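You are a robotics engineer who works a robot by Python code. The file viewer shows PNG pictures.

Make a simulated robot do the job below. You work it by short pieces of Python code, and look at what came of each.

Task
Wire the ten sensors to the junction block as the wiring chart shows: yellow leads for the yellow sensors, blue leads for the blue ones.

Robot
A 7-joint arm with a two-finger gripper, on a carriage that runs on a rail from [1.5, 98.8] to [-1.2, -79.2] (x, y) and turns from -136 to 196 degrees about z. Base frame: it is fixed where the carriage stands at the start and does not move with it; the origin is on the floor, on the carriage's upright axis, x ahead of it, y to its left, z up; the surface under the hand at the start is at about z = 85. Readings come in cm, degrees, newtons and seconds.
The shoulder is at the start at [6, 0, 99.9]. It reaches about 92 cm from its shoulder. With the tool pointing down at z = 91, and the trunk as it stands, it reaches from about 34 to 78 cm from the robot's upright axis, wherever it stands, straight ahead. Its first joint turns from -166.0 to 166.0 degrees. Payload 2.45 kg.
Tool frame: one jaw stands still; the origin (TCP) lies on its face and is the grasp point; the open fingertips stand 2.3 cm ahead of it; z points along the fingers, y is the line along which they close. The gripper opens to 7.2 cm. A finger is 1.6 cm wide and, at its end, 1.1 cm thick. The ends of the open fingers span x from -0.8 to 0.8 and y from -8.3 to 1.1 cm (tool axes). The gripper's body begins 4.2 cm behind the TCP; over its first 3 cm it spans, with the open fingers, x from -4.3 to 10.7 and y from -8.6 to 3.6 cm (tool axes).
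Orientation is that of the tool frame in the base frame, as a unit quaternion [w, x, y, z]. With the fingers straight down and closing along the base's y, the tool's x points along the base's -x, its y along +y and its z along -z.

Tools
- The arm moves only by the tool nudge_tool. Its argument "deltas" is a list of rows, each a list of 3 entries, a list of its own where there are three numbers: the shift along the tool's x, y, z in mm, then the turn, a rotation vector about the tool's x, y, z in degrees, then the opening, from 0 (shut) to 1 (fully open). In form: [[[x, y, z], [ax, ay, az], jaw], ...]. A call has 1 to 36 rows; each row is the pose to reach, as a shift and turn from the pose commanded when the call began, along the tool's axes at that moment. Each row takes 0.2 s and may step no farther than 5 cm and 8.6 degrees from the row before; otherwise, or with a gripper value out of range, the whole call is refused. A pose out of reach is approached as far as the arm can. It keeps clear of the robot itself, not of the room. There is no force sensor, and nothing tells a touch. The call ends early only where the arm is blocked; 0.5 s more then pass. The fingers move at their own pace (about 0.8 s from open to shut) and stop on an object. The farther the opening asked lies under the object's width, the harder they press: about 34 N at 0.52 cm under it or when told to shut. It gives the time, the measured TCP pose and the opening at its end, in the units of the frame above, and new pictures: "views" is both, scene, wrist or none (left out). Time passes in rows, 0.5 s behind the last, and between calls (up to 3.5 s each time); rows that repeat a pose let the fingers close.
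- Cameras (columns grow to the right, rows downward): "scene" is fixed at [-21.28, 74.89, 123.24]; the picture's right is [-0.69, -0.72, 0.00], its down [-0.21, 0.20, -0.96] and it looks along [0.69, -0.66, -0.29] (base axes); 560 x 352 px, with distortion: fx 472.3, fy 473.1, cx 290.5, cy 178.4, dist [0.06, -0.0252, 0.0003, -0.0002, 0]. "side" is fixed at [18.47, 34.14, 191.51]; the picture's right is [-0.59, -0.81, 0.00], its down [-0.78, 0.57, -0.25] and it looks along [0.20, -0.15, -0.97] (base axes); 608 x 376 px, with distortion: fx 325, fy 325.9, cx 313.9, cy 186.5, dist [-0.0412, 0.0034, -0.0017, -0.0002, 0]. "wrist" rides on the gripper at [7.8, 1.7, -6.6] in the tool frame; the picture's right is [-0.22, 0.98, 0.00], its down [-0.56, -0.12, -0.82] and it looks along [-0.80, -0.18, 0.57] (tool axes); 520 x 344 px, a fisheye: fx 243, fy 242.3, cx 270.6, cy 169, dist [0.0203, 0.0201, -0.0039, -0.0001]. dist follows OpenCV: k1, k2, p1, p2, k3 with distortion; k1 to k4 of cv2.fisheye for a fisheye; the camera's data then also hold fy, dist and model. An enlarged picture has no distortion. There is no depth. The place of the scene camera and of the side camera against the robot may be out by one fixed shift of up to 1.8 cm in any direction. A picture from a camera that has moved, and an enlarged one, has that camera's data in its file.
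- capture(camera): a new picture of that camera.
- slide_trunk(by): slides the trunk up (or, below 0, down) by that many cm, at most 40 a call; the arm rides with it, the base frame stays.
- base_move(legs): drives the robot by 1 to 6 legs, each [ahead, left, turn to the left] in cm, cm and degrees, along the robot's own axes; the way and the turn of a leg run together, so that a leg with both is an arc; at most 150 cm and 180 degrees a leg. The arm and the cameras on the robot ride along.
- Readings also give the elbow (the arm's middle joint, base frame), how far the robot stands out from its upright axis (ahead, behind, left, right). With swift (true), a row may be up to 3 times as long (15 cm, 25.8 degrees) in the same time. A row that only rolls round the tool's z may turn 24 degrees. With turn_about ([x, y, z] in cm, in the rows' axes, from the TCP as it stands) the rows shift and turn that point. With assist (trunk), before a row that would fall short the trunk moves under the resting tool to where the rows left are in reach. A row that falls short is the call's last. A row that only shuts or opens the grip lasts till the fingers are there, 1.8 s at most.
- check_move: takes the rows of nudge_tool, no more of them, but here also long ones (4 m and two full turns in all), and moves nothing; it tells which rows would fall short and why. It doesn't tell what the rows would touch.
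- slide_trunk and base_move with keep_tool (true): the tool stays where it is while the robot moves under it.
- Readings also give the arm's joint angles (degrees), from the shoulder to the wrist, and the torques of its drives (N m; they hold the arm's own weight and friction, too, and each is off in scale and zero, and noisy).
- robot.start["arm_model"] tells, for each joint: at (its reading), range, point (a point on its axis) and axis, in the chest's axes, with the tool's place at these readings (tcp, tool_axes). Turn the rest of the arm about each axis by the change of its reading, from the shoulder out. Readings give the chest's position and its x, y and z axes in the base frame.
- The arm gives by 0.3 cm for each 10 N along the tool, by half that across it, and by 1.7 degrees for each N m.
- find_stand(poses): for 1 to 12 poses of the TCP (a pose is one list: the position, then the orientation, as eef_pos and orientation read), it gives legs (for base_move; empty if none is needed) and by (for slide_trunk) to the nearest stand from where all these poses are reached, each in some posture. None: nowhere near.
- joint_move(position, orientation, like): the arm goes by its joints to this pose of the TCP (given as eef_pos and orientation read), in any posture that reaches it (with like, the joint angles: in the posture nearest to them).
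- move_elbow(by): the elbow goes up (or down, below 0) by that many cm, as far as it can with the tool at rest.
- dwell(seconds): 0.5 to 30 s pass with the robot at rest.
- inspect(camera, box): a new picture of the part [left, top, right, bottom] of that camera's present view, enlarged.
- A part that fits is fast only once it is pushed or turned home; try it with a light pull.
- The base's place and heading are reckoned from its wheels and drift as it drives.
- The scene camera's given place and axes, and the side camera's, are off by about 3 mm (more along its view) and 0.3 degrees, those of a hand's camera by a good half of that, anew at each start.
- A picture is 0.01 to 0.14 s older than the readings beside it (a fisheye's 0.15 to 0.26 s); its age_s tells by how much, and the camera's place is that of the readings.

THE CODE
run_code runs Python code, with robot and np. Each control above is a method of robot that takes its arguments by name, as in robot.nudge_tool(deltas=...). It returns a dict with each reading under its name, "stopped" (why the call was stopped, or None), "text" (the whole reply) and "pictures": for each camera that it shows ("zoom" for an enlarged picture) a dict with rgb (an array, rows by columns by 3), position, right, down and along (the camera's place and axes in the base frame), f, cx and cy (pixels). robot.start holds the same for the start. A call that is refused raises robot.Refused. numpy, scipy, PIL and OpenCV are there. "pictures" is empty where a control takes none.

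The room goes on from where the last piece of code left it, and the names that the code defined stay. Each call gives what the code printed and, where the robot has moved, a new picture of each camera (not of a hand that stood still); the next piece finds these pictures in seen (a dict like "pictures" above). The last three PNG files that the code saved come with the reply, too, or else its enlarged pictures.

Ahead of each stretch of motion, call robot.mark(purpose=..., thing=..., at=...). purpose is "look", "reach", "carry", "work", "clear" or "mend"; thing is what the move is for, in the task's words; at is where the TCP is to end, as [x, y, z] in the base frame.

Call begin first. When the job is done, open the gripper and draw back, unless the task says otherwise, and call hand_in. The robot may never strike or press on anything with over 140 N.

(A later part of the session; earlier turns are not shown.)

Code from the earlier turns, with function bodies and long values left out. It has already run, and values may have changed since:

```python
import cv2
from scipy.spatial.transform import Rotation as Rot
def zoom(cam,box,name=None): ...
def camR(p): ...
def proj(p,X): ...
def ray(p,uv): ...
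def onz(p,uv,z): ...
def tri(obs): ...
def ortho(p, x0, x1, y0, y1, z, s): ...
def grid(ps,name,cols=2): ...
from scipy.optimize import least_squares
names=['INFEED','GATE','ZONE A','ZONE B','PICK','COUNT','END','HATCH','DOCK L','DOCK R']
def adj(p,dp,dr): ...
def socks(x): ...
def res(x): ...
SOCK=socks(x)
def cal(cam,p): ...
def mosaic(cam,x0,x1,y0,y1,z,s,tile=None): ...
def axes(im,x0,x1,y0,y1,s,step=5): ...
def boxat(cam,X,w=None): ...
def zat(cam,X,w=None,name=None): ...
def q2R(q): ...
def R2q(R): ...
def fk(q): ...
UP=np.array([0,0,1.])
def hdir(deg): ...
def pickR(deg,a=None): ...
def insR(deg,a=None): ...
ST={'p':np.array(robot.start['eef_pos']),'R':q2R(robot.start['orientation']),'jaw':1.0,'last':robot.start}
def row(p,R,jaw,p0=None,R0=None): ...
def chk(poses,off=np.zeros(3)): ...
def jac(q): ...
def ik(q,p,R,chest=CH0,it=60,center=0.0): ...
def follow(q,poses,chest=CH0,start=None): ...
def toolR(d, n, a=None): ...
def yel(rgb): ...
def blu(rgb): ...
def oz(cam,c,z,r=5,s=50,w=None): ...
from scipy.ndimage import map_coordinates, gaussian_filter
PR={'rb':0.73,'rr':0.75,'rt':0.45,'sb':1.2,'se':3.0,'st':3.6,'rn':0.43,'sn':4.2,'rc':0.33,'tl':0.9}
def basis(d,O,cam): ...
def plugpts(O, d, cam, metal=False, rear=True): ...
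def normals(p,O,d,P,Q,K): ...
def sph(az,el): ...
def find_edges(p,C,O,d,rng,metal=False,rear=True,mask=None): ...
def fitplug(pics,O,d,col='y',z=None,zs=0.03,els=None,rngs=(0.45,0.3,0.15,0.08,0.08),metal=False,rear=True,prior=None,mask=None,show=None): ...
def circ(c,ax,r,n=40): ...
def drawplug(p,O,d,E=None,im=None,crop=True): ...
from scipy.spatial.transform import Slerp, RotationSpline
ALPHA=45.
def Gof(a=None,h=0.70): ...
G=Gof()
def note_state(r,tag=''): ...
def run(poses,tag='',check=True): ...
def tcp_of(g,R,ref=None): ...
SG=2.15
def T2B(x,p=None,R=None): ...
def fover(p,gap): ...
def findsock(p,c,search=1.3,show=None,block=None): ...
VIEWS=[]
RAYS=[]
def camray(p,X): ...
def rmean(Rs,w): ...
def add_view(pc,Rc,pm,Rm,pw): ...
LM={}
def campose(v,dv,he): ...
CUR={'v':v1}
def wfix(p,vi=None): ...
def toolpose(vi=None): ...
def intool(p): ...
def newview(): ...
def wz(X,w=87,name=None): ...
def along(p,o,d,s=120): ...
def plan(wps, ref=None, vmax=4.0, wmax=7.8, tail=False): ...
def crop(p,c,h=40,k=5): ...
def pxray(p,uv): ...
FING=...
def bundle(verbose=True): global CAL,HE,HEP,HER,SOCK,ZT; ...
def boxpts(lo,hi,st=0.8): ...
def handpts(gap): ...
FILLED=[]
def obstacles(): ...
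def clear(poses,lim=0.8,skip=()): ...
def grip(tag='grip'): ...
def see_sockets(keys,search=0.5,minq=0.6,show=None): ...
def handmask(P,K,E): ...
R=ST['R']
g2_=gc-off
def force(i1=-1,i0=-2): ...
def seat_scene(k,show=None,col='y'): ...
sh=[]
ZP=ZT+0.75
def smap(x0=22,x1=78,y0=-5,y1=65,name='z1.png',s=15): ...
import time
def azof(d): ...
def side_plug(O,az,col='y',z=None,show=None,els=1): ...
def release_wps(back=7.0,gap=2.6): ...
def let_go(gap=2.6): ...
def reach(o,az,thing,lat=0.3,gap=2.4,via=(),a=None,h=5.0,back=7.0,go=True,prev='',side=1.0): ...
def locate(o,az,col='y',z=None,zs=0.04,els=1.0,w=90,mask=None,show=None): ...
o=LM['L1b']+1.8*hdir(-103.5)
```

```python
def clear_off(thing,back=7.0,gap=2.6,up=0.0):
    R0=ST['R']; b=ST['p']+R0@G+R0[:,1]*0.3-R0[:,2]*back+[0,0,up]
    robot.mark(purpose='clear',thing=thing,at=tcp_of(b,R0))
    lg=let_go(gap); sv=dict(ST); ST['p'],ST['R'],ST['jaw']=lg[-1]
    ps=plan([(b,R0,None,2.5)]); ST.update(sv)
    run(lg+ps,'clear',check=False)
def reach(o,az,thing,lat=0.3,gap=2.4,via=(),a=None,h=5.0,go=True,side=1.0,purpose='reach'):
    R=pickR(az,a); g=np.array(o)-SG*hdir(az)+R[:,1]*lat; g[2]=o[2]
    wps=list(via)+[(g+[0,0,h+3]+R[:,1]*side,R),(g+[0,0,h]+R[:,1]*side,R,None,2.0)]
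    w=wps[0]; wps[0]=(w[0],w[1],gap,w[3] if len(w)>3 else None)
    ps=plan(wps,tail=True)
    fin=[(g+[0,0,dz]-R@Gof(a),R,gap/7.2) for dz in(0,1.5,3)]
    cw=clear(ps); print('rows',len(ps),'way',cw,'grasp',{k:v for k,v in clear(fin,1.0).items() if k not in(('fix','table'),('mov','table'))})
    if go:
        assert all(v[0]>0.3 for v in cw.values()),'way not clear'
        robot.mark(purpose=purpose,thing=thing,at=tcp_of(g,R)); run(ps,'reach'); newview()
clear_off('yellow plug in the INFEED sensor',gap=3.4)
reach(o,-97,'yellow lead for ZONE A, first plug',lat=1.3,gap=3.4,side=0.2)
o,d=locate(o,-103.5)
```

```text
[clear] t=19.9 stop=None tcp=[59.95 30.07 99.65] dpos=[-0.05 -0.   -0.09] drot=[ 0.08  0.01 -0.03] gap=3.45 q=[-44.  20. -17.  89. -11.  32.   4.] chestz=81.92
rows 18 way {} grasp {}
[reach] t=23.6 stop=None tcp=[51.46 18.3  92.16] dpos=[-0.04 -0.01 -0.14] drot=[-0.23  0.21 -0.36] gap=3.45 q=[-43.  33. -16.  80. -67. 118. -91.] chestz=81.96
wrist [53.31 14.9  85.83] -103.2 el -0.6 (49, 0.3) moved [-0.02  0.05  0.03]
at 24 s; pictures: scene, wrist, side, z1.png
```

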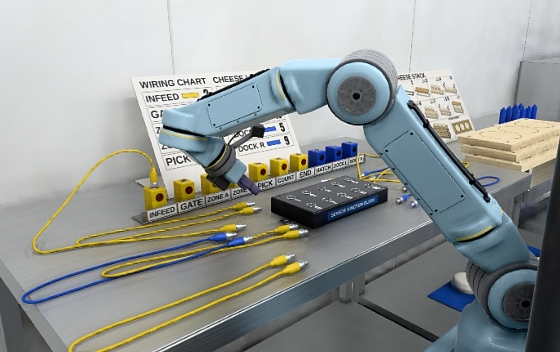

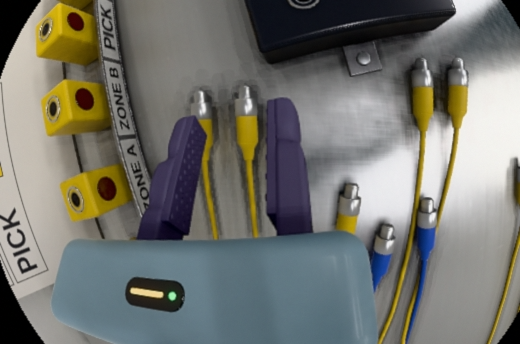

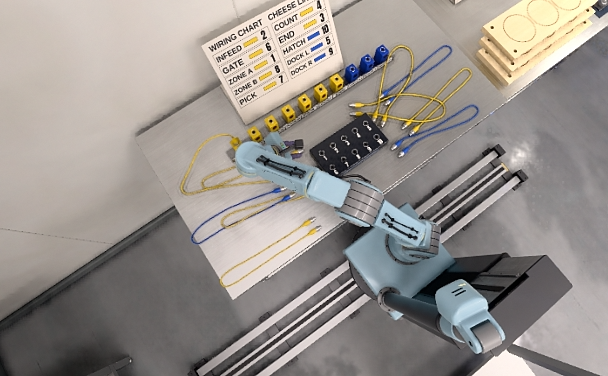

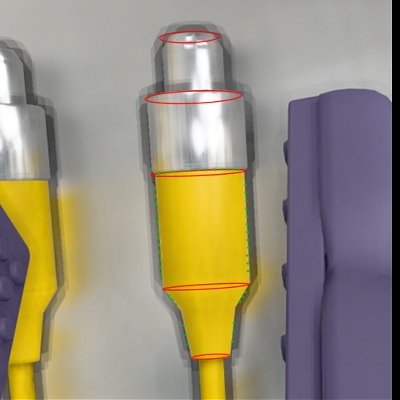

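```python
def solve_view(keys,show=None):
    # the hand's true pose at this stop, from the sockets in sight
    v=VIEWS[CUR['v']]; ob=[]
    for k in keys:
        u,w=proj(wfix(CUR['pw']),SOCK[k])[0]
        if not(25<u<495 and 6<w<335): continue
        p=wz(SOCK[k],80); f_=findsock(p,SOCK[k],0.6,show)
        if f_ is None: print(' sock',k,'not found'); continue
        good=f_[2]>0.6 and 0.495<f_[1]<0.555
        print(' sock',k,f_[0]-SOCK[k],round(f_[1],3),round(f_[2],2),'used' if good else '')
        if good:
            ry=camray(p,f_[0]); D=np.linalg.norm(f_[0]-p['position'])*0.525/f_[1]; ob.append((k,ry,D)); RAYS.append((k,CUR['v'],ry,0.001))
    def f(x):
        pos,Rc,_,_=campose(v,x,HE); r=list(x/[.07,.07,.07,.1,.1,.1])
        for k,ry,D in ob:
            u=Rc@(SOCK[k]-pos); n=np.linalg.norm(u); r+=list((u/n-ry)/0.001)+[(n-D)/(0.012*n)]
        return np.array(r)
    s=least_squares(f,np.zeros(6)); v['dv']=s.x; pt,Rt=toolpose()
    print(' view dv',s.x,'true-cmd',pt-ST['p'],'res',np.abs(s.fun).max().round(1)); return [k for k,_,_ in ob]
def inhand(col='y',a=None,show=None,sg=None,tilt=3.0):
    aa=np.radians(ALPHA if a is None else a); d0=np.array([np.cos(aa),0,np.sin(aa)]); n0=np.array([-np.sin(aa),0,np.cos(aa)])
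    O0=Gof(a)+(SG if sg is None else sg)*d0-0.1*n0; O0[1]=-0.645
    u,v=proj(intool(CUR['pw']),O0-0.6*d0)[0]; p=intool(zoom('wrist',[u-44,v-44,u+44,v+44]))
    pri=lambda o,d:np.array([((o-2.1*d)[1]+0.645)/0.012,d[1]/0.012,(d@n0)/np.radians(tilt),((o-O0)@n0)/0.5])
    mk=lambda P,K,E:~((K==0)&(P[:,1]>-0.7))
    o,d,qq=fitplug([p],O0,d0,col=col,metal=True,rear=False,mask=mk,rngs=(.5,.25,.15,.1,.06,.04),prior=pri,show=show)
    print(' in hand: s',round(float((o-Gof(a))@d0),2),'n',round(float((o-2.1*d-Gof(a))@n0),3),'y',round(float((o-2.1*d)[1]),3),'tilt n,y',np.degrees([d@n0,d[1]]),qq); return o,d
HELD={}
def measure(k,col='y',a=None,name='z1.png',sg=None,tilt=3.0):
    sh=[]; near=sorted([j for j in SOCK if j not in FILLED and np.linalg.norm(SOCK[j]-SOCK[k])<10],key=lambda j:np.linalg.norm(SOCK[j]-SOCK[k]))[:4]
    used=solve_view(near,None); o,d=inhand(col,a,sh,sg,tilt); pt,Rt=toolpose(); O=T2B(o,pt,Rt); D=Rt@d
    HELD.update(o=o,d=d,O=O,D=D,k=k,col=col,ok=k in used,a=a)
    print(' collar-socket',O-SOCK[k],'tip',(O+0.9*D-SOCK[k]),'axis',D.round(3).tolist())
    p=wz(0.5*(O+SOCK[k]),100); im=drawplug(p,O,D,crop=False); cv2.polylines(im,[(proj(p,circ(SOCK[k],UP,0.53))*16).astype(np.int32)],False,(0,255,0),1,cv2.LINE_AA,4)
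    ps=zat('scene',SOCK[k]+[0,0,2],45); im2=drawplug(ps,O,D,crop=False); cv2.polylines(im2,[(proj(ps,circ(SOCK[k],UP,0.53))*16).astype(np.int32)],False,(0,255,0),1,cv2.LINE_AA,4)
    grid([cv2.resize(im,(400,400),interpolation=cv2.INTER_AREA),sh[0],im2[:,80:480]],name,3)
def take(o,az,lat=0.3,a=None,dz=0.0,sg=None,gap=None,fine=1.5):
    R=pickR(az,a); g=np.array(o)-(SG if sg is None else sg)*hdir(az)+R[:,1]*lat; g[2]=o[2]+dz
    ps=plan([(g+[0,0,fine+0.6],R,gap,2.0),(g,R,None,0.8)],ref=Gof(a))
    print('take',{k:v for k,v in clear(ps,0.8).items() if k not in(('fix','table'),('mov','table'))})
    run(ps+[(ps[-1][0],R,ps[-1][2]),(ps[-1][0],R,0.0)],'take',check=False)
    assert 1.15<ST['last']['finger_gap']<1.5,'gap'
def carry(k,head,thing,via=(),lift=5.0,a=None,above=8.5,go=True,back=3.0):
    Ga=Gof(a); R=ST['R']; g=ST['p']+R@Ga; Ri=insR(head,a); s0=SOCK[k]+hdir(head)*0.1
    ps=plan([(g+[0,0,lift],R,None,2.5)]+list(via)+[(s0-hdir(head)*back+[0,0,above],Ri),(s0+[0,0,4.3],Ri,None,2.0)],ref=Ga,tail=True)
    cw=clear(ps[2:]); fin=clear([(s0+[0,0,SG]-Ri@Ga,Ri,2.6/7.2)],0.7)
    print('rows',len(ps),'way',cw,'seated',fin)
    if go:
        assert all(v[0]>0.3 for v in cw.values()),'way not clear'
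        robot.mark(purpose='carry',thing=thing,at=tcp_of(s0+[0,0,SG],Ri,Ga)); run(ps,'carry'); newview()
take(o,-97,lat=1.5)
carry('ZONE A',20,'yellow lead, first plug to the ZONE A sensor')
measure('ZONE A')
```

```text
take {}
[take] t=25.8 stop=None tcp=[51.55 18.36 87.23] dpos=[ 0.07  0.   -0.1 ] drot=[ 0.02  0.15 -0.26] gap=1.36 q=[-42.  36. -13.  84. -62. 110. -82.] chestz=81.96
rows 22 way {} seated {}
[carry] t=30.6 stop=None tcp=[64.65 18.   96.6 ] dpos=[ 0.15  0.03 -0.03] drot=[-0.24  0.06  0.1 ] gap=1.31 q=[-23.  20.  -9.  94.   9.  26. -23.] chestz=81.96
 sock ZONE A [0.01 0.05 0.  ] 0.525 1.0 used
 sock GATE [0.01 0.04 0.  ] 0.526 1.0 used
 sock ZONE B [-0.04  0.1   0.  ] 0.521 1.0 used
 view dv [-0.04 -0.05  0.02 -0.06  0.01  0.  ] true-cmd [ 0.04 -0.03  0.03] res 0.8
 in hand: s 2.12 n -0.225 y -0.644 tilt n,y [ 1.63 -0.29] (45, 0.11)
 collar-socket [-0.05  0.02  2.21] tip [-0.02  0.02  1.31] axis [0.029, 0.002, -1.0]
at 32 s; pictures: scene, wrist, side, z1.png
```

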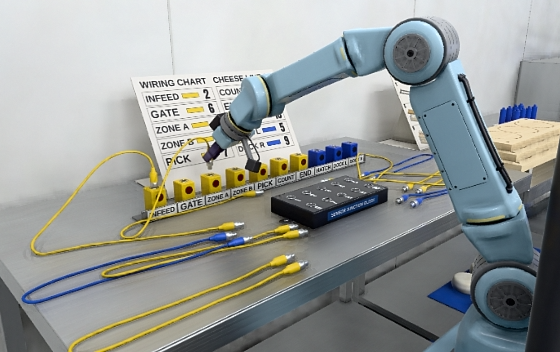

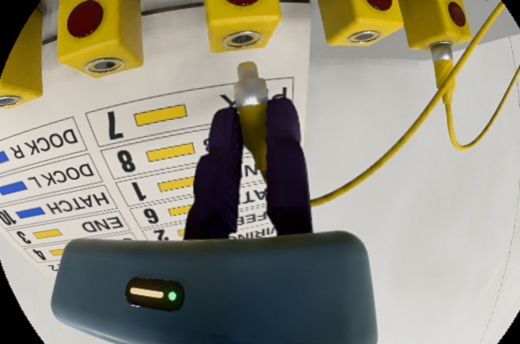

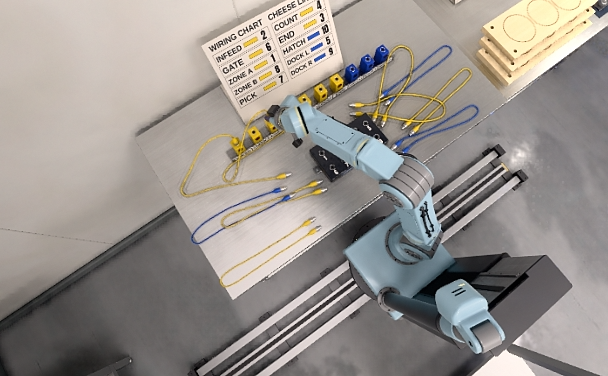

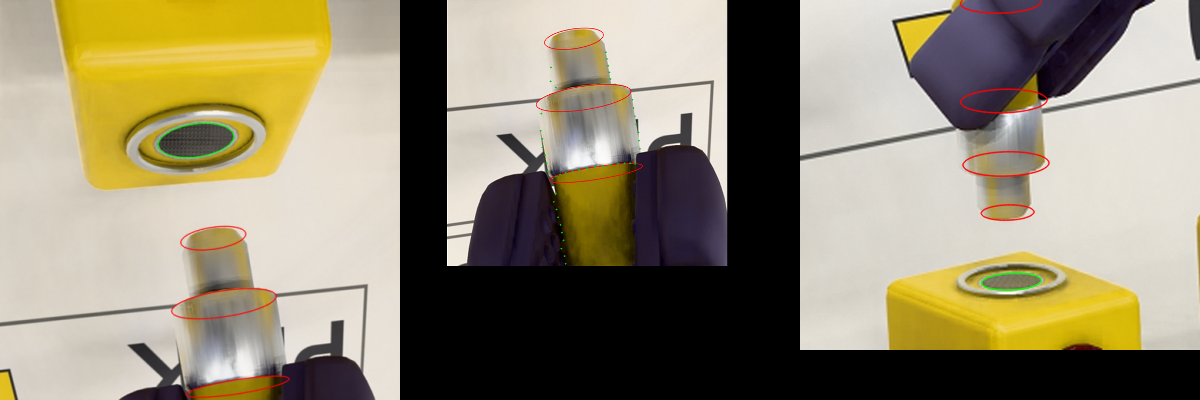

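```python
def scene_t(O,D,k):
    ps=zat('scene',SOCK[k]+[0,0,2],45); g=gaussian_filter(ps['rgb'].astype(np.float32),(0.7,0.7,0)); cam=wfix(CUR['pw'])['position']; r=O+0.3*D-cam; r/=np.linalg.norm(r)
    ts=np.arange(-.5,.501,.02); sc=[]
    for t in ts:
        P,Q,K=plugpts(O+t*r,D,ps['position'],True,False); m=(K==4)|((K==3)&((O+t*r-P)@D<0.55)); uv=proj(ps,P[m]); uq=proj(ps,Q[m]); n=uv-uq; n/=np.linalg.norm(n,axis=1)[:,None]
        sc.append(np.mean([np.minimum(np.abs(map_coordinates(g[...,c],(uv+n)[:,::-1].T,order=1)-map_coordinates(g[...,c],(uv-n)[:,::-1].T,order=1)),30).mean() for c in range(3)]))
    sc=gaussian_filter(np.array(sc),1.5); i=sc.argmax(); return ts[i],sc[i],np.median(sc),r
def insert(thing,t=0.0,over=0.75,pull=0.25,fix_tilt=True):
    k=HELD['k']; O,D=HELD['O'].copy(),HELD['D']; cam=wfix(CUR['pw'])['position']; r=O-cam; r/=np.linalg.norm(r); O=O+t*r
    pt,Rt=toolpose(); tip=O+0.6*D; ref=Rt.T@(tip-pt); R=ST['R']
    if fix_tilt and np.degrees(np.arccos(-D[2]))>2.5:
        ax=np.cross(D,-UP); R=Rot.from_rotvec(ax/np.linalg.norm(ax)*np.arccos(-D[2])).as_matrix()@R
    c=ST['p']+ST['R']@ref; home=c+(SOCK[k]-[0,0,0.6]-tip); HELD.update(home=home,ref=ref,R=R)
    robot.mark(purpose='work',thing=thing,at=tcp_of(home,R,ref))
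    ps=plan([(home+[0,0,1.2],R,None,0.6),(home-[0,0,over],R,None,0.45)],ref=ref)
    ps=ps+[ps[-1]]+[(home+[0,0,z]-R@ref,R,0.0) for z in(-0.2,pull)]
    run(ps,'insert',check=False); seat()
def seat(name='z2.png'):
    k=HELD['k']; sh=[]; u,v=proj(intool(CUR['pw']),HELD['o'])[0]; p=zoom('wrist',[u-45,v-45,u+45,v+45])
    try: print(' seat by scene',seat_scene(k,sh,HELD['col']))
    except Exception as e: print(' scene?',e)
    grid([cv2.resize(p['rgb'],(400,400),interpolation=cv2.INTER_AREA)]+sh,name,2)
t,s1,s2,_=scene_t(HELD['O'],HELD['D'],'ZONE A'); print(t,s1,s2)
insert('push the yellow plug home in ZONE A and try it',t=0.07)
smap()
```

```text
0.12000000000000055 17.90239 3.5422106
[insert] t=34.2 stop=None tcp=[64.46 17.92 94.4 ] dpos=[-0.   -0.03 -0.29] drot=[-0.07  0.35  0.19] gap=1.31 q=[-22.  20.  -7.  96.  11.  22. -24.] chestz=81.93
 seat by scene (np.float64(0.023), (6, 0.01))
at 34 s; pictures: scene, wrist, side, z2.png, z1.png
```

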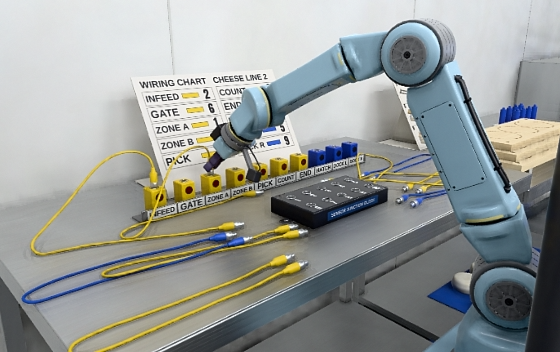

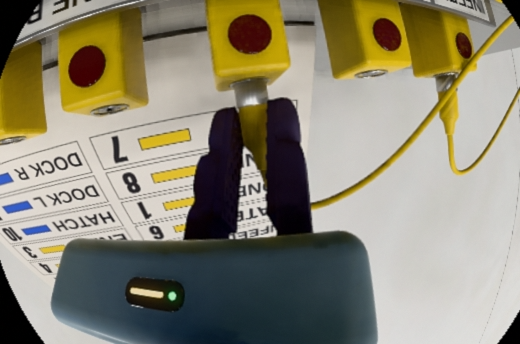

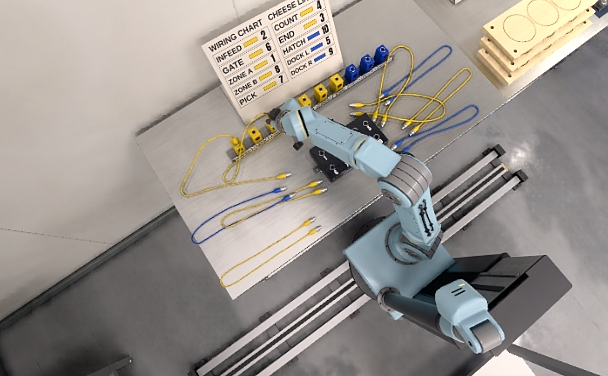

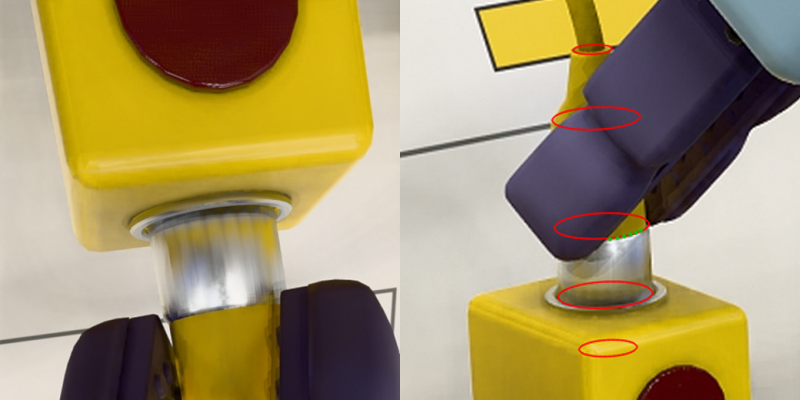

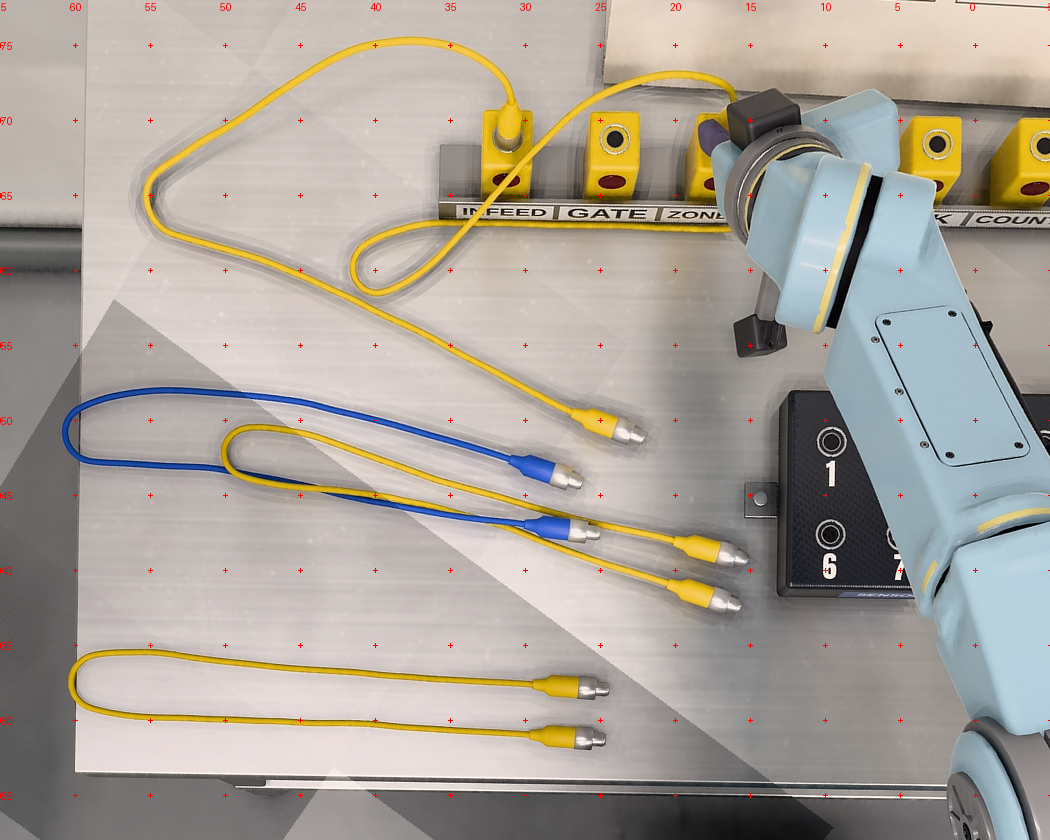

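```python
FILLED.append('ZONE A')
a=zat('scene',[61,12,86],110); b=zoom('wrist',[0,0,260,130]); c=zoom('wrist',[130,0,390,130])
grid([a,b,c],'z1.png',2)
```

```text
at 34 s; pictures: z1.png
```

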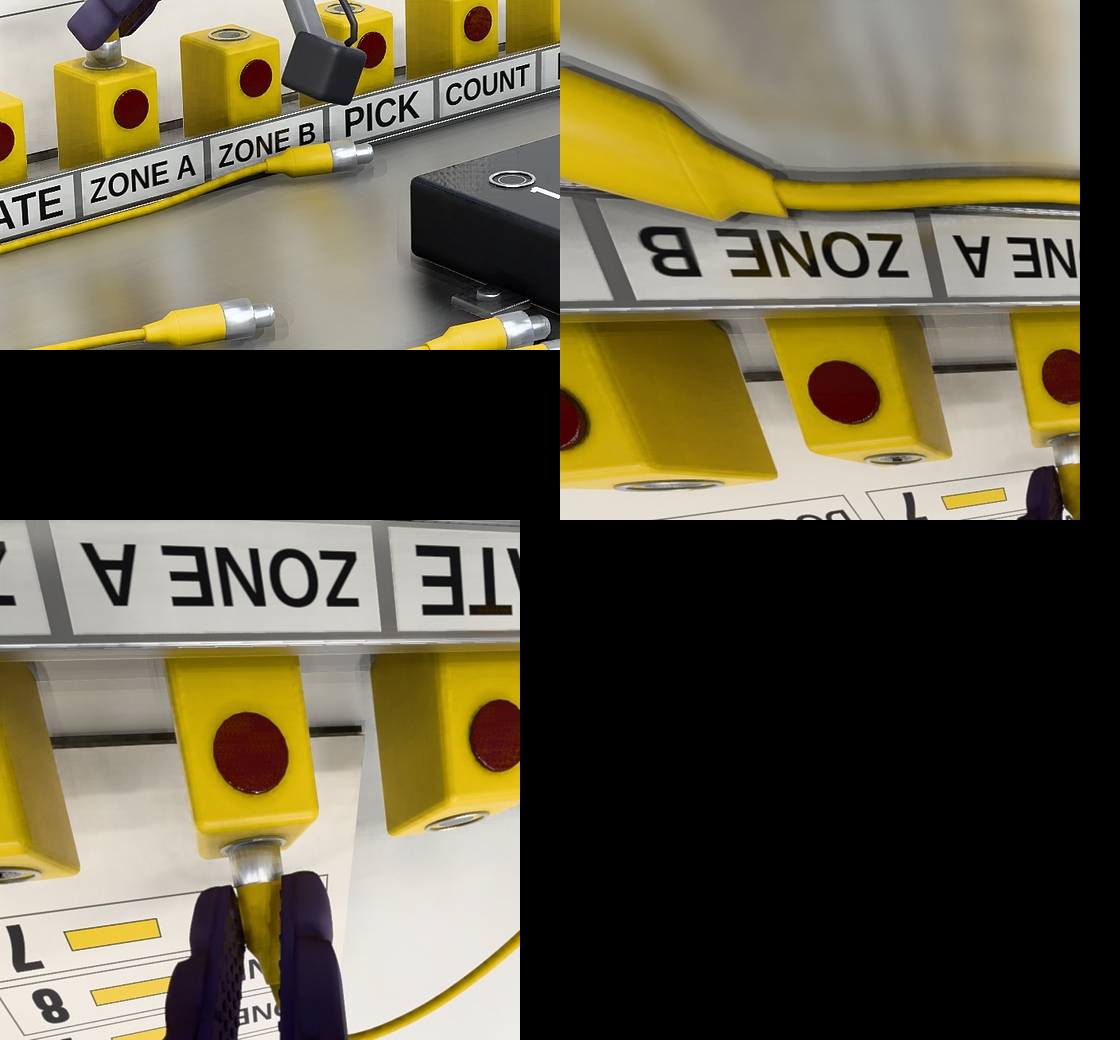

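```python
sh=[]
O=onz(a,(352,156),ZP); print(O)
ps=zat('scene',O+[0,1.8,0],50); o,d,qq=fitplug([ps],O,hdir(-110),z=ZP,els=0.5,show=sh); print(o,azof(d),qq)
# rail: foot and top edge from the side camera (right half, in clear view), and from the scene picture
ims=[]
for c in([63,30,ZT],[63,-25,ZT]):
    p=zat('side',c); ims.append(np.array(axes(ortho(p,60,66,c[1]-3,c[1]+3,ZT,66),60,66,c[1]-3,c[1]+3,66,1)))
p=zat('scene',[63,5,ZT],60); ims.append(np.array(axes(ortho(p,59,67,0,12,ZT,50),59,67,0,12,50,1)))
grid(sh+ims,'z1.png',2)
print([onz(a,uv,ZT) for uv in[(0,244),(440,130),(555,96)]])
```

```text
[61.13  7.75 85.81]
[61.32  7.64 85.81] -110.2728228475893 (49, 0.05)
[array([64.24, 24.67, 85.06]), array([62.88,  0.73, 85.06]), array([62.97, -7.21, 85.06])]
at 34 s; pictures: z1.png
```

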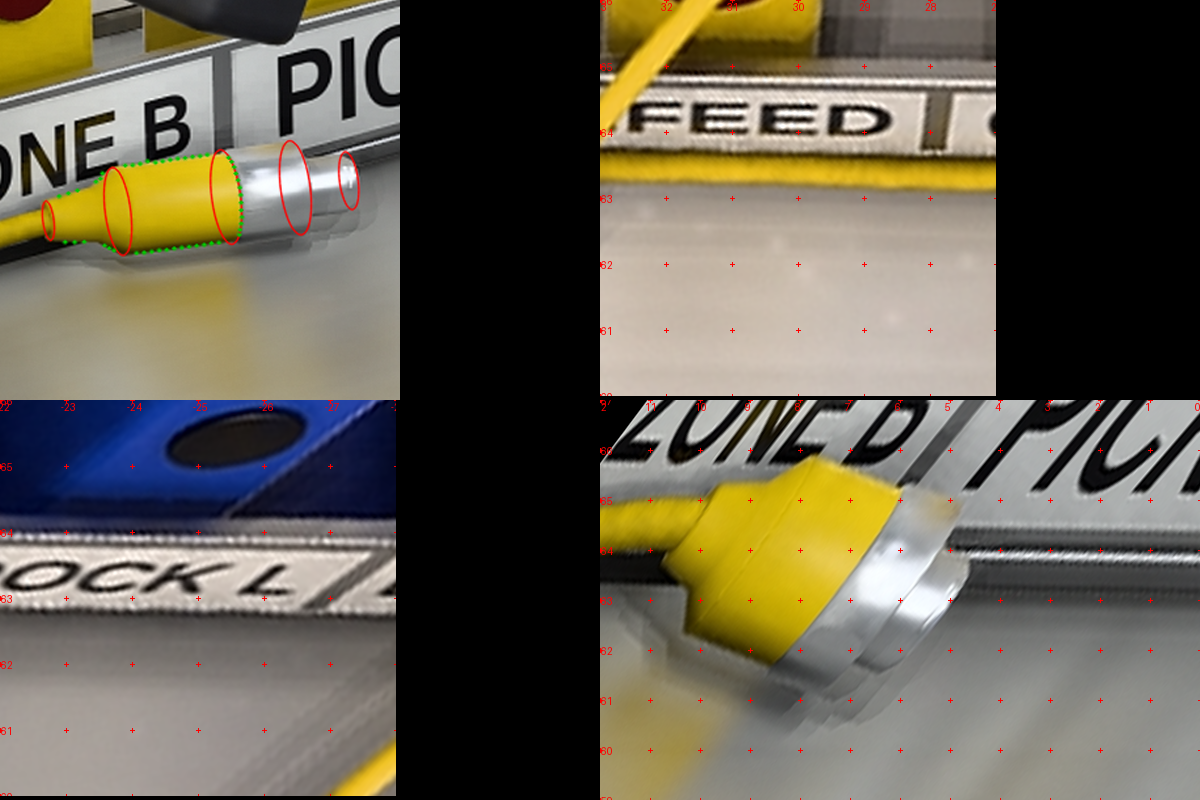

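```python
def obstacles():
    B={'block':([38.3,-11.0,80],[50.9,13.2,SOCK[1][2]]),'cheese':([25,-100,80],[60,-58.5,100])}
    for k in names:
        c=SOCK[k]; B[k]=([c[0]-2.1,c[1]-1.6,80],[c[0]+1.8,c[1]+1.6,c[2]+0.15]); B['rail'+k]=([c[0]-2.65,c[1]-4.5,80],[c[0]+2,c[1]+4.5,ZT+2.6])
    for k in FILLED: c=SOCK[k]; B['plug%s'%k]=([c[0]-.7,c[1]-.7,c[2]],[c[0]+.7,c[1]+.7,c[2]+4.1])
    return B
oA,dA=o.copy(),d.copy()
def nose_pose(o,az,roll=6,gapfix=0.35):
    dd=hdir(az); R=Rot.from_rotvec(dd*np.radians(roll)).as_matrix()@pickR(az,0.0)
    ref=np.array([0,-0.46-gapfix,2.3-0.5]); g=o+dd*0.9
    return g,R,ref
g,Rn,refn=nose_pose(oA,-105); print(Rn[:,2],Rn[:,1]); 
print(clear([(g+[0,0,z]-Rn@refn,Rn,1.45/7.2) for z in(0,1,3)],1.0))
clear_off('yellow plug in the ZONE A sensor',gap=2.4)
ps=plan([(g+[-1.5,0,8],Rn,1.5),(g+[-0.8,0,4.0],Rn,None,2.0)],ref=refn,tail=True); cw=clear(ps); print(len(ps),cw); assert not cw
robot.mark(purpose='mend',thing='ZONE A lead, second plug: draw it off the label rail',at=tcp_of(g,Rn,refn))
run(ps,'over nose'); newview()
sh=[]; solve_view(['ZONE B','PICK']); o,d=locate(oA,-110,show=sh,w=110)
p=wz(o,130); im=p['rgb'].copy()
for z in(0,2.6):
    cv2.polylines(im,[(proj(p,[[SOCK[k][0]-2.65,SOCK[k][1],ZT+z] for k in('ZONE A','ZONE B','PICK')])*16).astype(np.int32)],False,(0,255,0),1,cv2.LINE_AA,4)
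grid([im,sh[0],zat('side',o,50)],'z1.png',3)
```

```text
[ 0.1  -0.03 -0.99] [-0.96  0.26 -0.1 ]
{('body', 'ZONE B'): (0.87, 0), ('body', 'PICK'): (0.74, 0), ('fix', 'table'): (0.05, 0), ('mov', 'table'): (0.32, 0), ('mov', 'railZONE B'): (0.24, 1), ('mov', 'PICK'): (0.95, 2), ('mov', 'railPICK'): (0.13, 1)}
[clear] t=35.9 stop=None tcp=[59.69 16.58 99.52] dpos=[-0.02  0.04 -0.11] drot=[0.22 0.14 0.17] gap=2.46 q=[-24.  12.  -9. 100.   6.  27. -21.] chestz=81.96
14 {}
[over nose] t=38.8 stop=None tcp=[59.29  6.98 91.24] dpos=[-0.03 -0.05 -0.27] drot=[ 0.26 -0.25  0.04] gap=1.49 q=[-12.  24.  -5.  86. -21.  75. -89.] chestz=81.96
 sock ZONE B [-0.55  0.9   0.  ] 0.554 0.21 
 sock PICK [-0.26 -0.08  0.  ] 0.511 1.0 used
 view dv [ 0.05  0.    0.12 -0.01 -0.03  0.01] true-cmd [ 0.06 -0.06 -0.01] res 1.7
wrist [61.35  7.52 85.8 ] -112.3 el 0.0 (37, 0.02) moved [ 0.04 -0.12 -0.  ]
at 39 s; pictures: scene, wrist, side, z1.png
```

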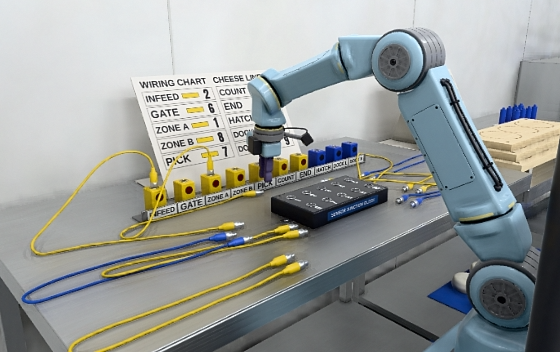

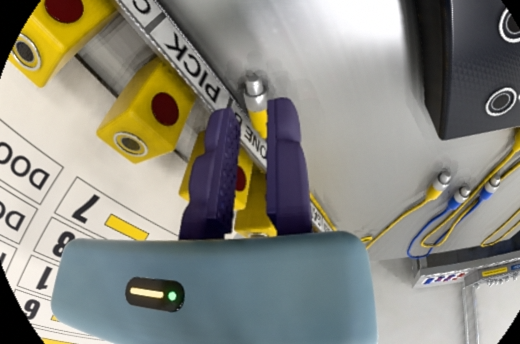

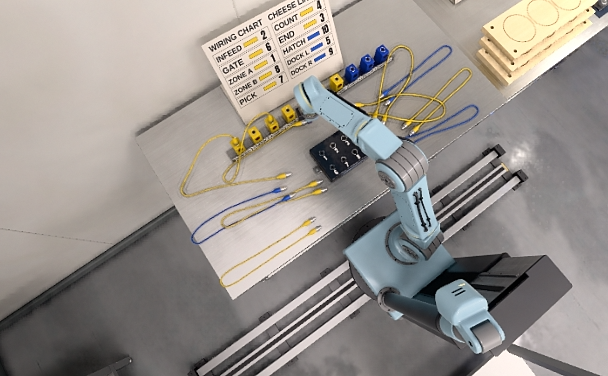

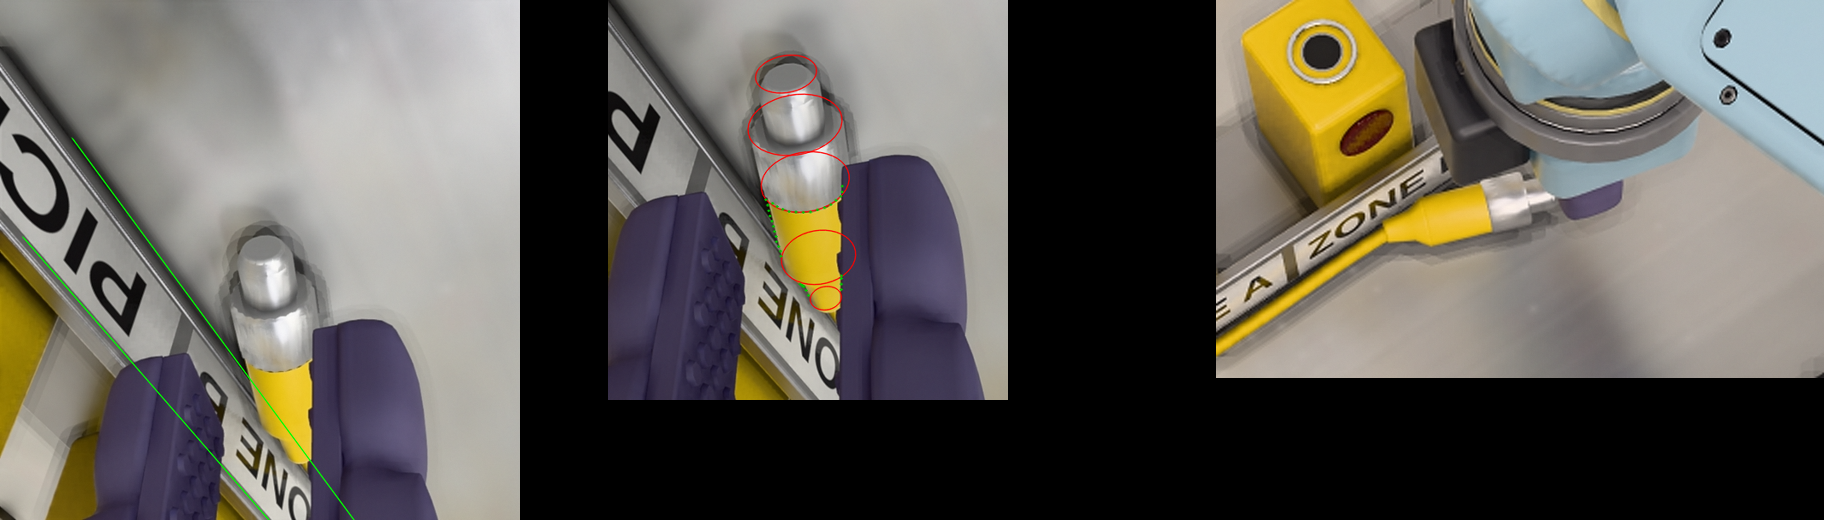

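```python
o=np.array([61.33,7.57,ZP]); g,Rn,refn=nose_pose(o,-107,gapfix=0.33); g=g+hdir(-107)*0.03+[0,0,0.08]
ps=plan([(g+[0,0,3.0]+[-0.3,0,0],Rn,None,1.2),(g,Rn,None,0.8)],ref=refn); print(clear(ps,0.5))
run(ps+[ps[-1],(ps[-1][0],Rn,0.0)],'pinch',check=False)
assert 0.6<ST['last']['finger_gap']<1.1
ref2=np.array([0,-0.42,1.75]); R2=pickR(-90,0.0); g2=np.array([55.0,9.0,ZP+0.02])
robot.mark(purpose='mend',thing='ZONE A lead, second plug: slide it to open table',at=tcp_of(g2,R2,ref2))
ps=plan([(g+[-2,0.2,0.25],Rn,None,1.2),(g2,R2,None,1.6)],ref=ref2); print(clear(ps,0.3))
run(ps+[ps[-1],(ps[-1][0]+R2[:,1]*0.3,R2,2.6/7.2),(ps[-1][0]+R2[:,1]*0.5,R2,2.6/7.2),(ps[-1][0]+R2[:,1]*0.5,R2,2.6/7.2)],'slide',check=False); newview()
sh=[]; o,d=side_plug([55,9.9],-95,show=sh)
grid([wz(g2,130),sh[0]],'z1.png',2)
```

```text
{('mov', 'railZONE B'): (0.19, 5), ('mov', 'railPICK'): (0.08, 5), ('fix', 'table'): (0.13, 5), ('mov', 'table'): (0.41, 5)}
[pinch] t=41.0 stop=None tcp=[60.11  6.94 87.5 ] dpos=[-0.02 -0.03 -0.09] drot=[ 0.31 -0.03  0.16] gap=0.76 q=[-12.  27.  -5.  89. -19.  69. -85.] chestz=81.96
{('fix', 'table'): (0.22, 5), ('mov', 'table'): (0.22, 5)}
[slide] t=43.1 stop=None tcp=[54.15  9.09 87.67] dpos=[0.07 0.09 0.09] drot=[-0.16 -0.   -0.16] gap=2.6 q=[-11.  22.   0.  97. -20.  72. -99.] chestz=81.96
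side [55.04 10.09 85.81] -99.8 (39, 0.08)
at 43 s; pictures: scene, wrist, side, z1.png
```

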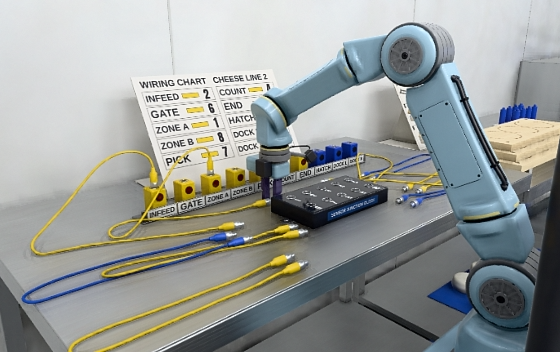

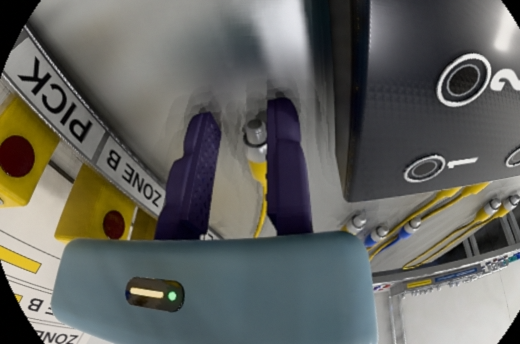

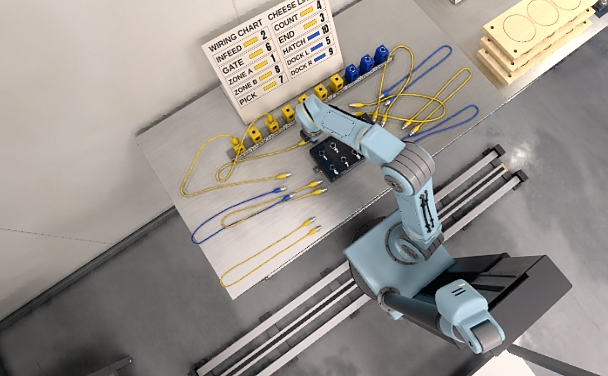

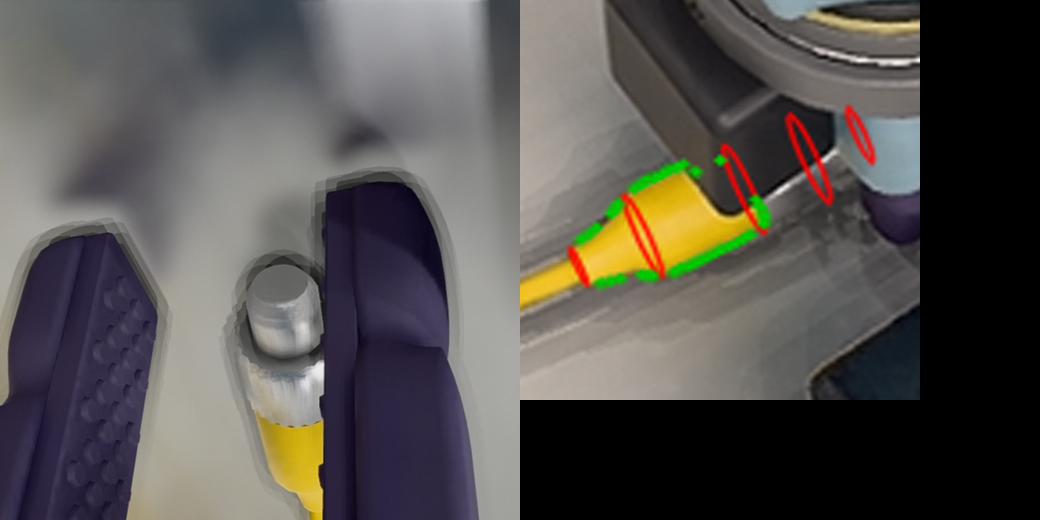

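```python
o,d=locate([55.04,10.05,ZP],-100,w=110,mask=lambda P,K,E:(K==2)|(P[:,0]>55.5))
assert np.linalg.norm(o-[55.04,10.05,ZP])<0.4
R=pickR(-91); g=o-SG*d+R[:,1]*0.55; g[2]=ZP
gm=0.5*(g+ST['p']+ST['R']@G)+[0,0,0.5]
ps=plan([(gm,pickR(-90.5,22),None),(g,R,None)]); print(clear(ps,0.8))
robot.mark(purpose='reach',thing='ZONE A lead, second plug',at=tcp_of(g,R))
run(ps+[ps[-1],(ps[-1][0],R,0.0)],'take'); assert 1.15<ST['last']['finger_gap']<1.5
carry(1,15,'ZONE A lead, second plug to port 1',lift=6)
measure(1); print(scene_t(HELD['O'],HELD['D'],1))
```

```text
wrist [55.01  9.97 85.79] -98.8 el -0.9 (26, 0.22) moved [-0.03 -0.08 -0.02]
{('fix', 'table'): (0.05, 6), ('mov', 'table'): (0.05, 6)}
[take] t=45.6 stop=None tcp=[54.02 13.29 87.4 ] dpos=[-0.06  0.11  0.1 ] drot=[ 0.1  -0.34  0.18] gap=1.32 q=[-36.  33. -12.  89. -64.  99. -83.] chestz=81.96
rows 23 way {} seated {}
[carry] t=50.4 stop=None tcp=[46.23 10.67 94.02] dpos=[ 0.02  0.05 -0.05] drot=[ 0.24 -0.14 -0.24] gap=1.32 q=[-25.  -5. -10. 131.  -8.  11.   3.] chestz=81.96
 sock 1 [-0.27 -0.03  0.  ] 0.513 1.0 used
 sock 2 [-0.26  0.1   0.  ] 0.513 1.0 used
 view dv [-0.03  0.01  0.12  0.   -0.   -0.01] true-cmd [0.02 0.01 0.08] res 1.7
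 in hand: s 2.09 n 0.034 y -0.646 tilt n,y [-0.16 -0.61] (45, 0.06)
 collar-socket [0.13 0.11 2.3 ] tip [0.14 0.1  1.4 ] axis [0.001, -0.009, -1.0]
(np.float64(0.12000000000000055), np.float32(22.507149), np.float32(3.8405719), array([ 0.97,  0.05, -0.22]))
at 50 s; pictures: scene, wrist, side, z1.png
```

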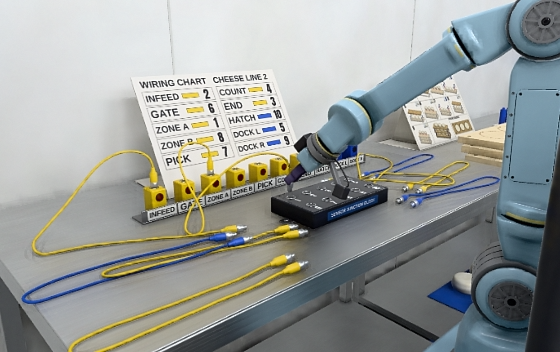

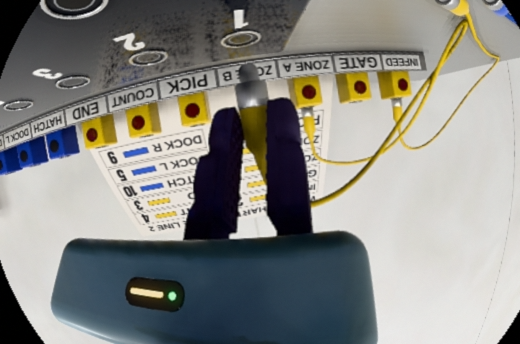

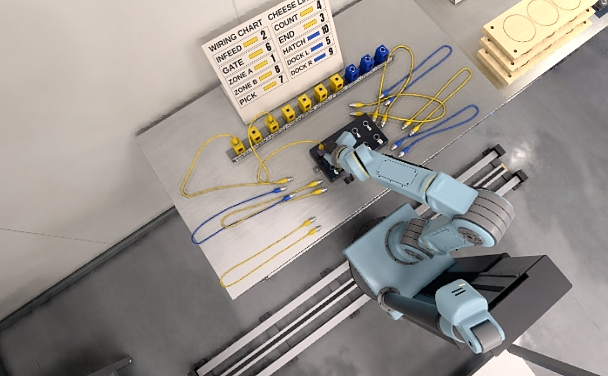

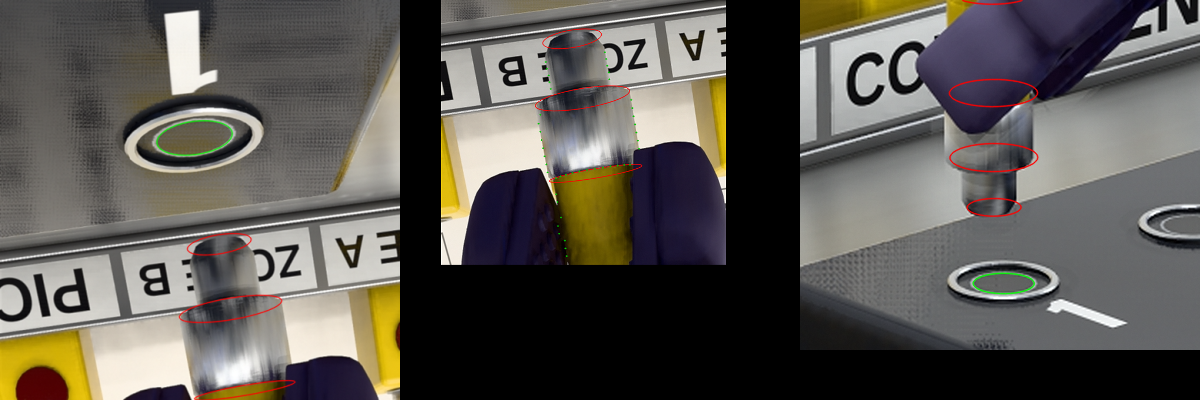

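```python
FING=FING[:8]
t0=time.time(); s=bundle(); print(time.time()-t0)
pt,Rt=toolpose(); o,d=inhand(); HELD.update(o=o,d=d,O=T2B(o,pt,Rt),D=Rt@d); print(HELD['O']-SOCK[1])
t,s1,s2,_=scene_t(HELD['O'],HELD['D'],1); print(t,s1,s2)
f_=findsock(zat('scene',SOCK[1],45),SOCK[1],0.2); print(f_[0]-SOCK[1],f_[1:])
assert abs(t)<0.25
insert('push the yellow plug home in port 1 and try it',t=0.8*t)
smap()
```

```text
grid [44.609, 1.101, 88.638, -0.015, 4.6, 5.995, 65.806, 0.79, 91.228, -0.016, 6.796] 
 sd [0.039, 0.033, 0.035, 0.002, 0.008, 0.015, 0.043, 0.03, 0.028, 0.001, 0.009] 
 cams [ 0.8  -0.13 -1.26 -0.07  0.1   0.2   0.13 -0.03  0.01  0.13 -0.1  -0.27  0.16  0.15  0.18] 
 HE [-0.31  0.01  0.34 -0.07 -0.21  0.  ] [0.03 0.02 0.03 0.08 0.09 0.07] table 84.988 0.051 e 0.084 rms 0.2 0.74 fing [0.4 1.3 0.8 2.9 1.3 0.3 0.6 0.5]
 dv [[-0.03, -0.04, -0.02, -0.03, 0.01, -0.0], [0.05, 0.0, 0.08, -0.01, -0.02, 0.01], [-0.0, 0.0, 0.0, 0.0, 0.0, -0.0], [-0.02, 0.0, 0.05, 0.0, 0.0, -0.01]]
1.043665885925293
 in hand: s 2.09 n 0.039 y -0.647 tilt n,y [-0.42 -0.6 ] (46, 0.07)
[0.13 0.11 2.29]
0.12000000000000055 22.956741 3.6609228
[-0.01  0.01  0.  ] (np.float64(0.5211964035645655), 0.8055555555555556, 0.6236236095428467)
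[insert] t=52.9 stop=None tcp=[45.93 10.48 91.8 ] dpos=[-0.06 -0.02 -0.24] drot=[-0.08  0.03 -0.1 ] gap=1.32 q=[-24.  -4.  -9. 134.  -8.   6.   4.] chestz=81.91
 seat by scene (np.float64(-0.331), (2, 0.0))
at 53 s; pictures: scene, wrist, side, z2.png, z1.png
```

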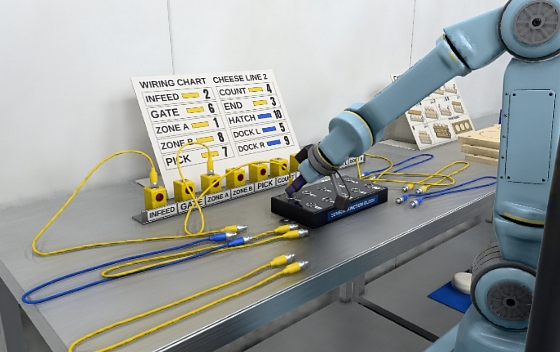

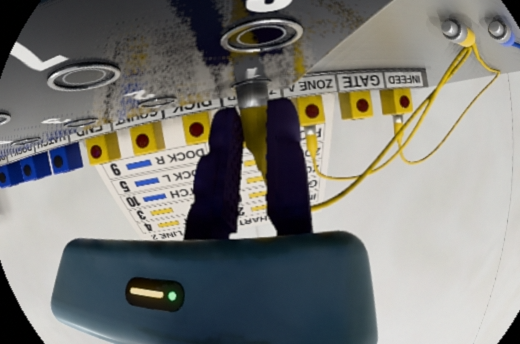

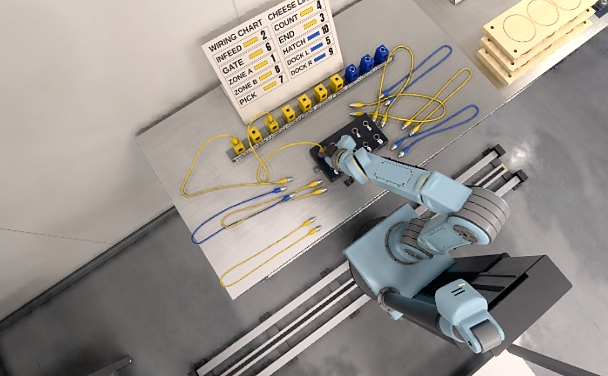

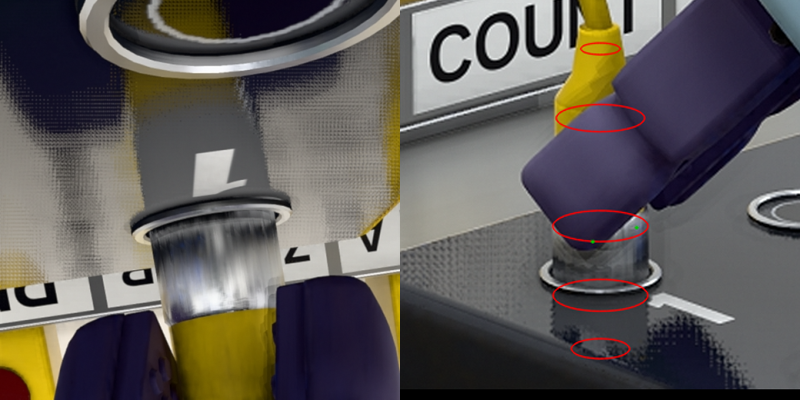

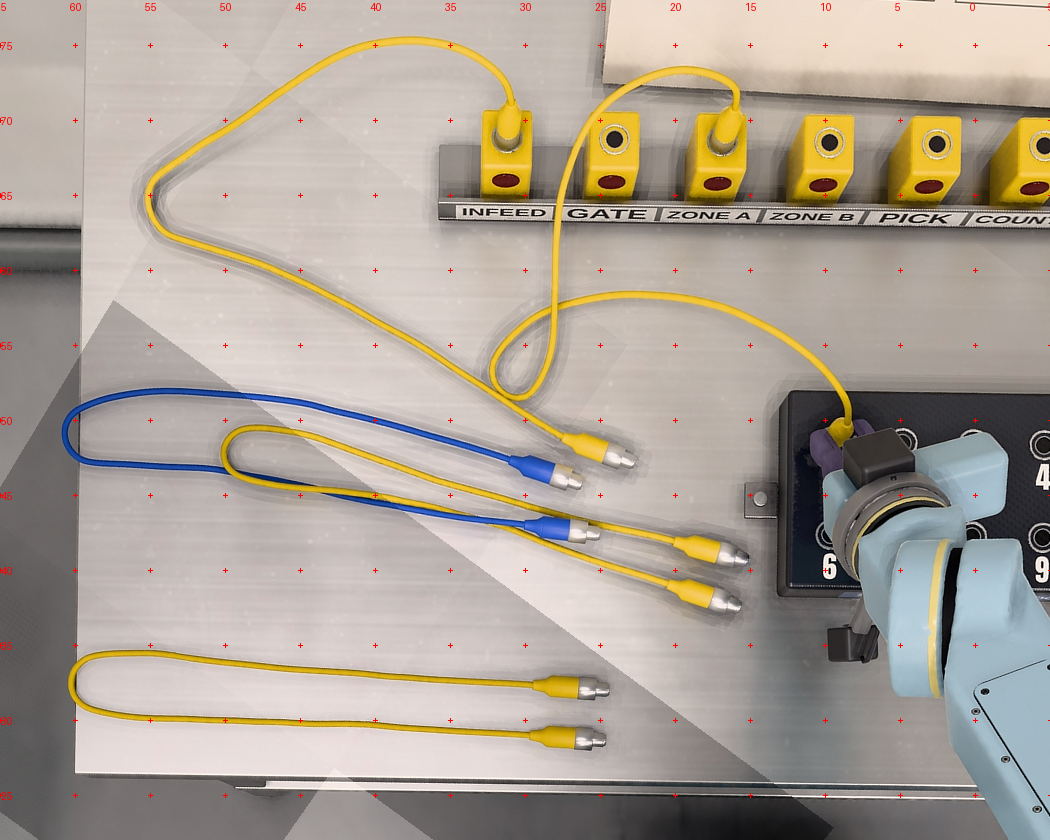

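```python
FILLED.append(1); ZP=ZT+0.76
sh=[]; o,d=side_plug([47.5,23.6],-118,show=sh)
clear_off('yellow plug in port 1',gap=2.4)
reach(o,azof(d)+4,'INFEED lead, second plug',lat=0.3,gap=2.4,via=[(np.array([44,17,101.]),Slerp([0,1],Rot.from_matrix([ST['R'],pickR(azof(d)+4)]))(0.5).as_matrix())])
o,d=locate(o,azof(d),show=sh); grid(sh+[zat('scene',o+[3,3,3],110)],'z1.png',3)
```

```text
side [47.49 23.55 85.75] -109.4 (49, 0.09)
[clear] t=54.5 stop=None tcp=[41.08  9.64 96.96] dpos=[-0.05  0.13 -0.03] drot=[-0.02  0.04  0.05] gap=2.44 q=[-24. -15.  -7. 134. -16.  19.   6.] chestz=81.9
rows 18 way {} grasp {}
[reach] t=58.3 stop=None tcp=[46.4  27.04 92.08] dpos=[ 0.02 -0.15 -0.16] drot=[ 0.13 -0.04  0.32] gap=2.44 q=[-44.  36.  -3.  73. -76. 139. -87.] chestz=81.9
wrist [47.51 23.57 85.81] -109.2 el -0.8 (49, 0.42) moved [0.02 0.01 0.07]
at 58 s; pictures: scene, wrist, side, z1.png
```

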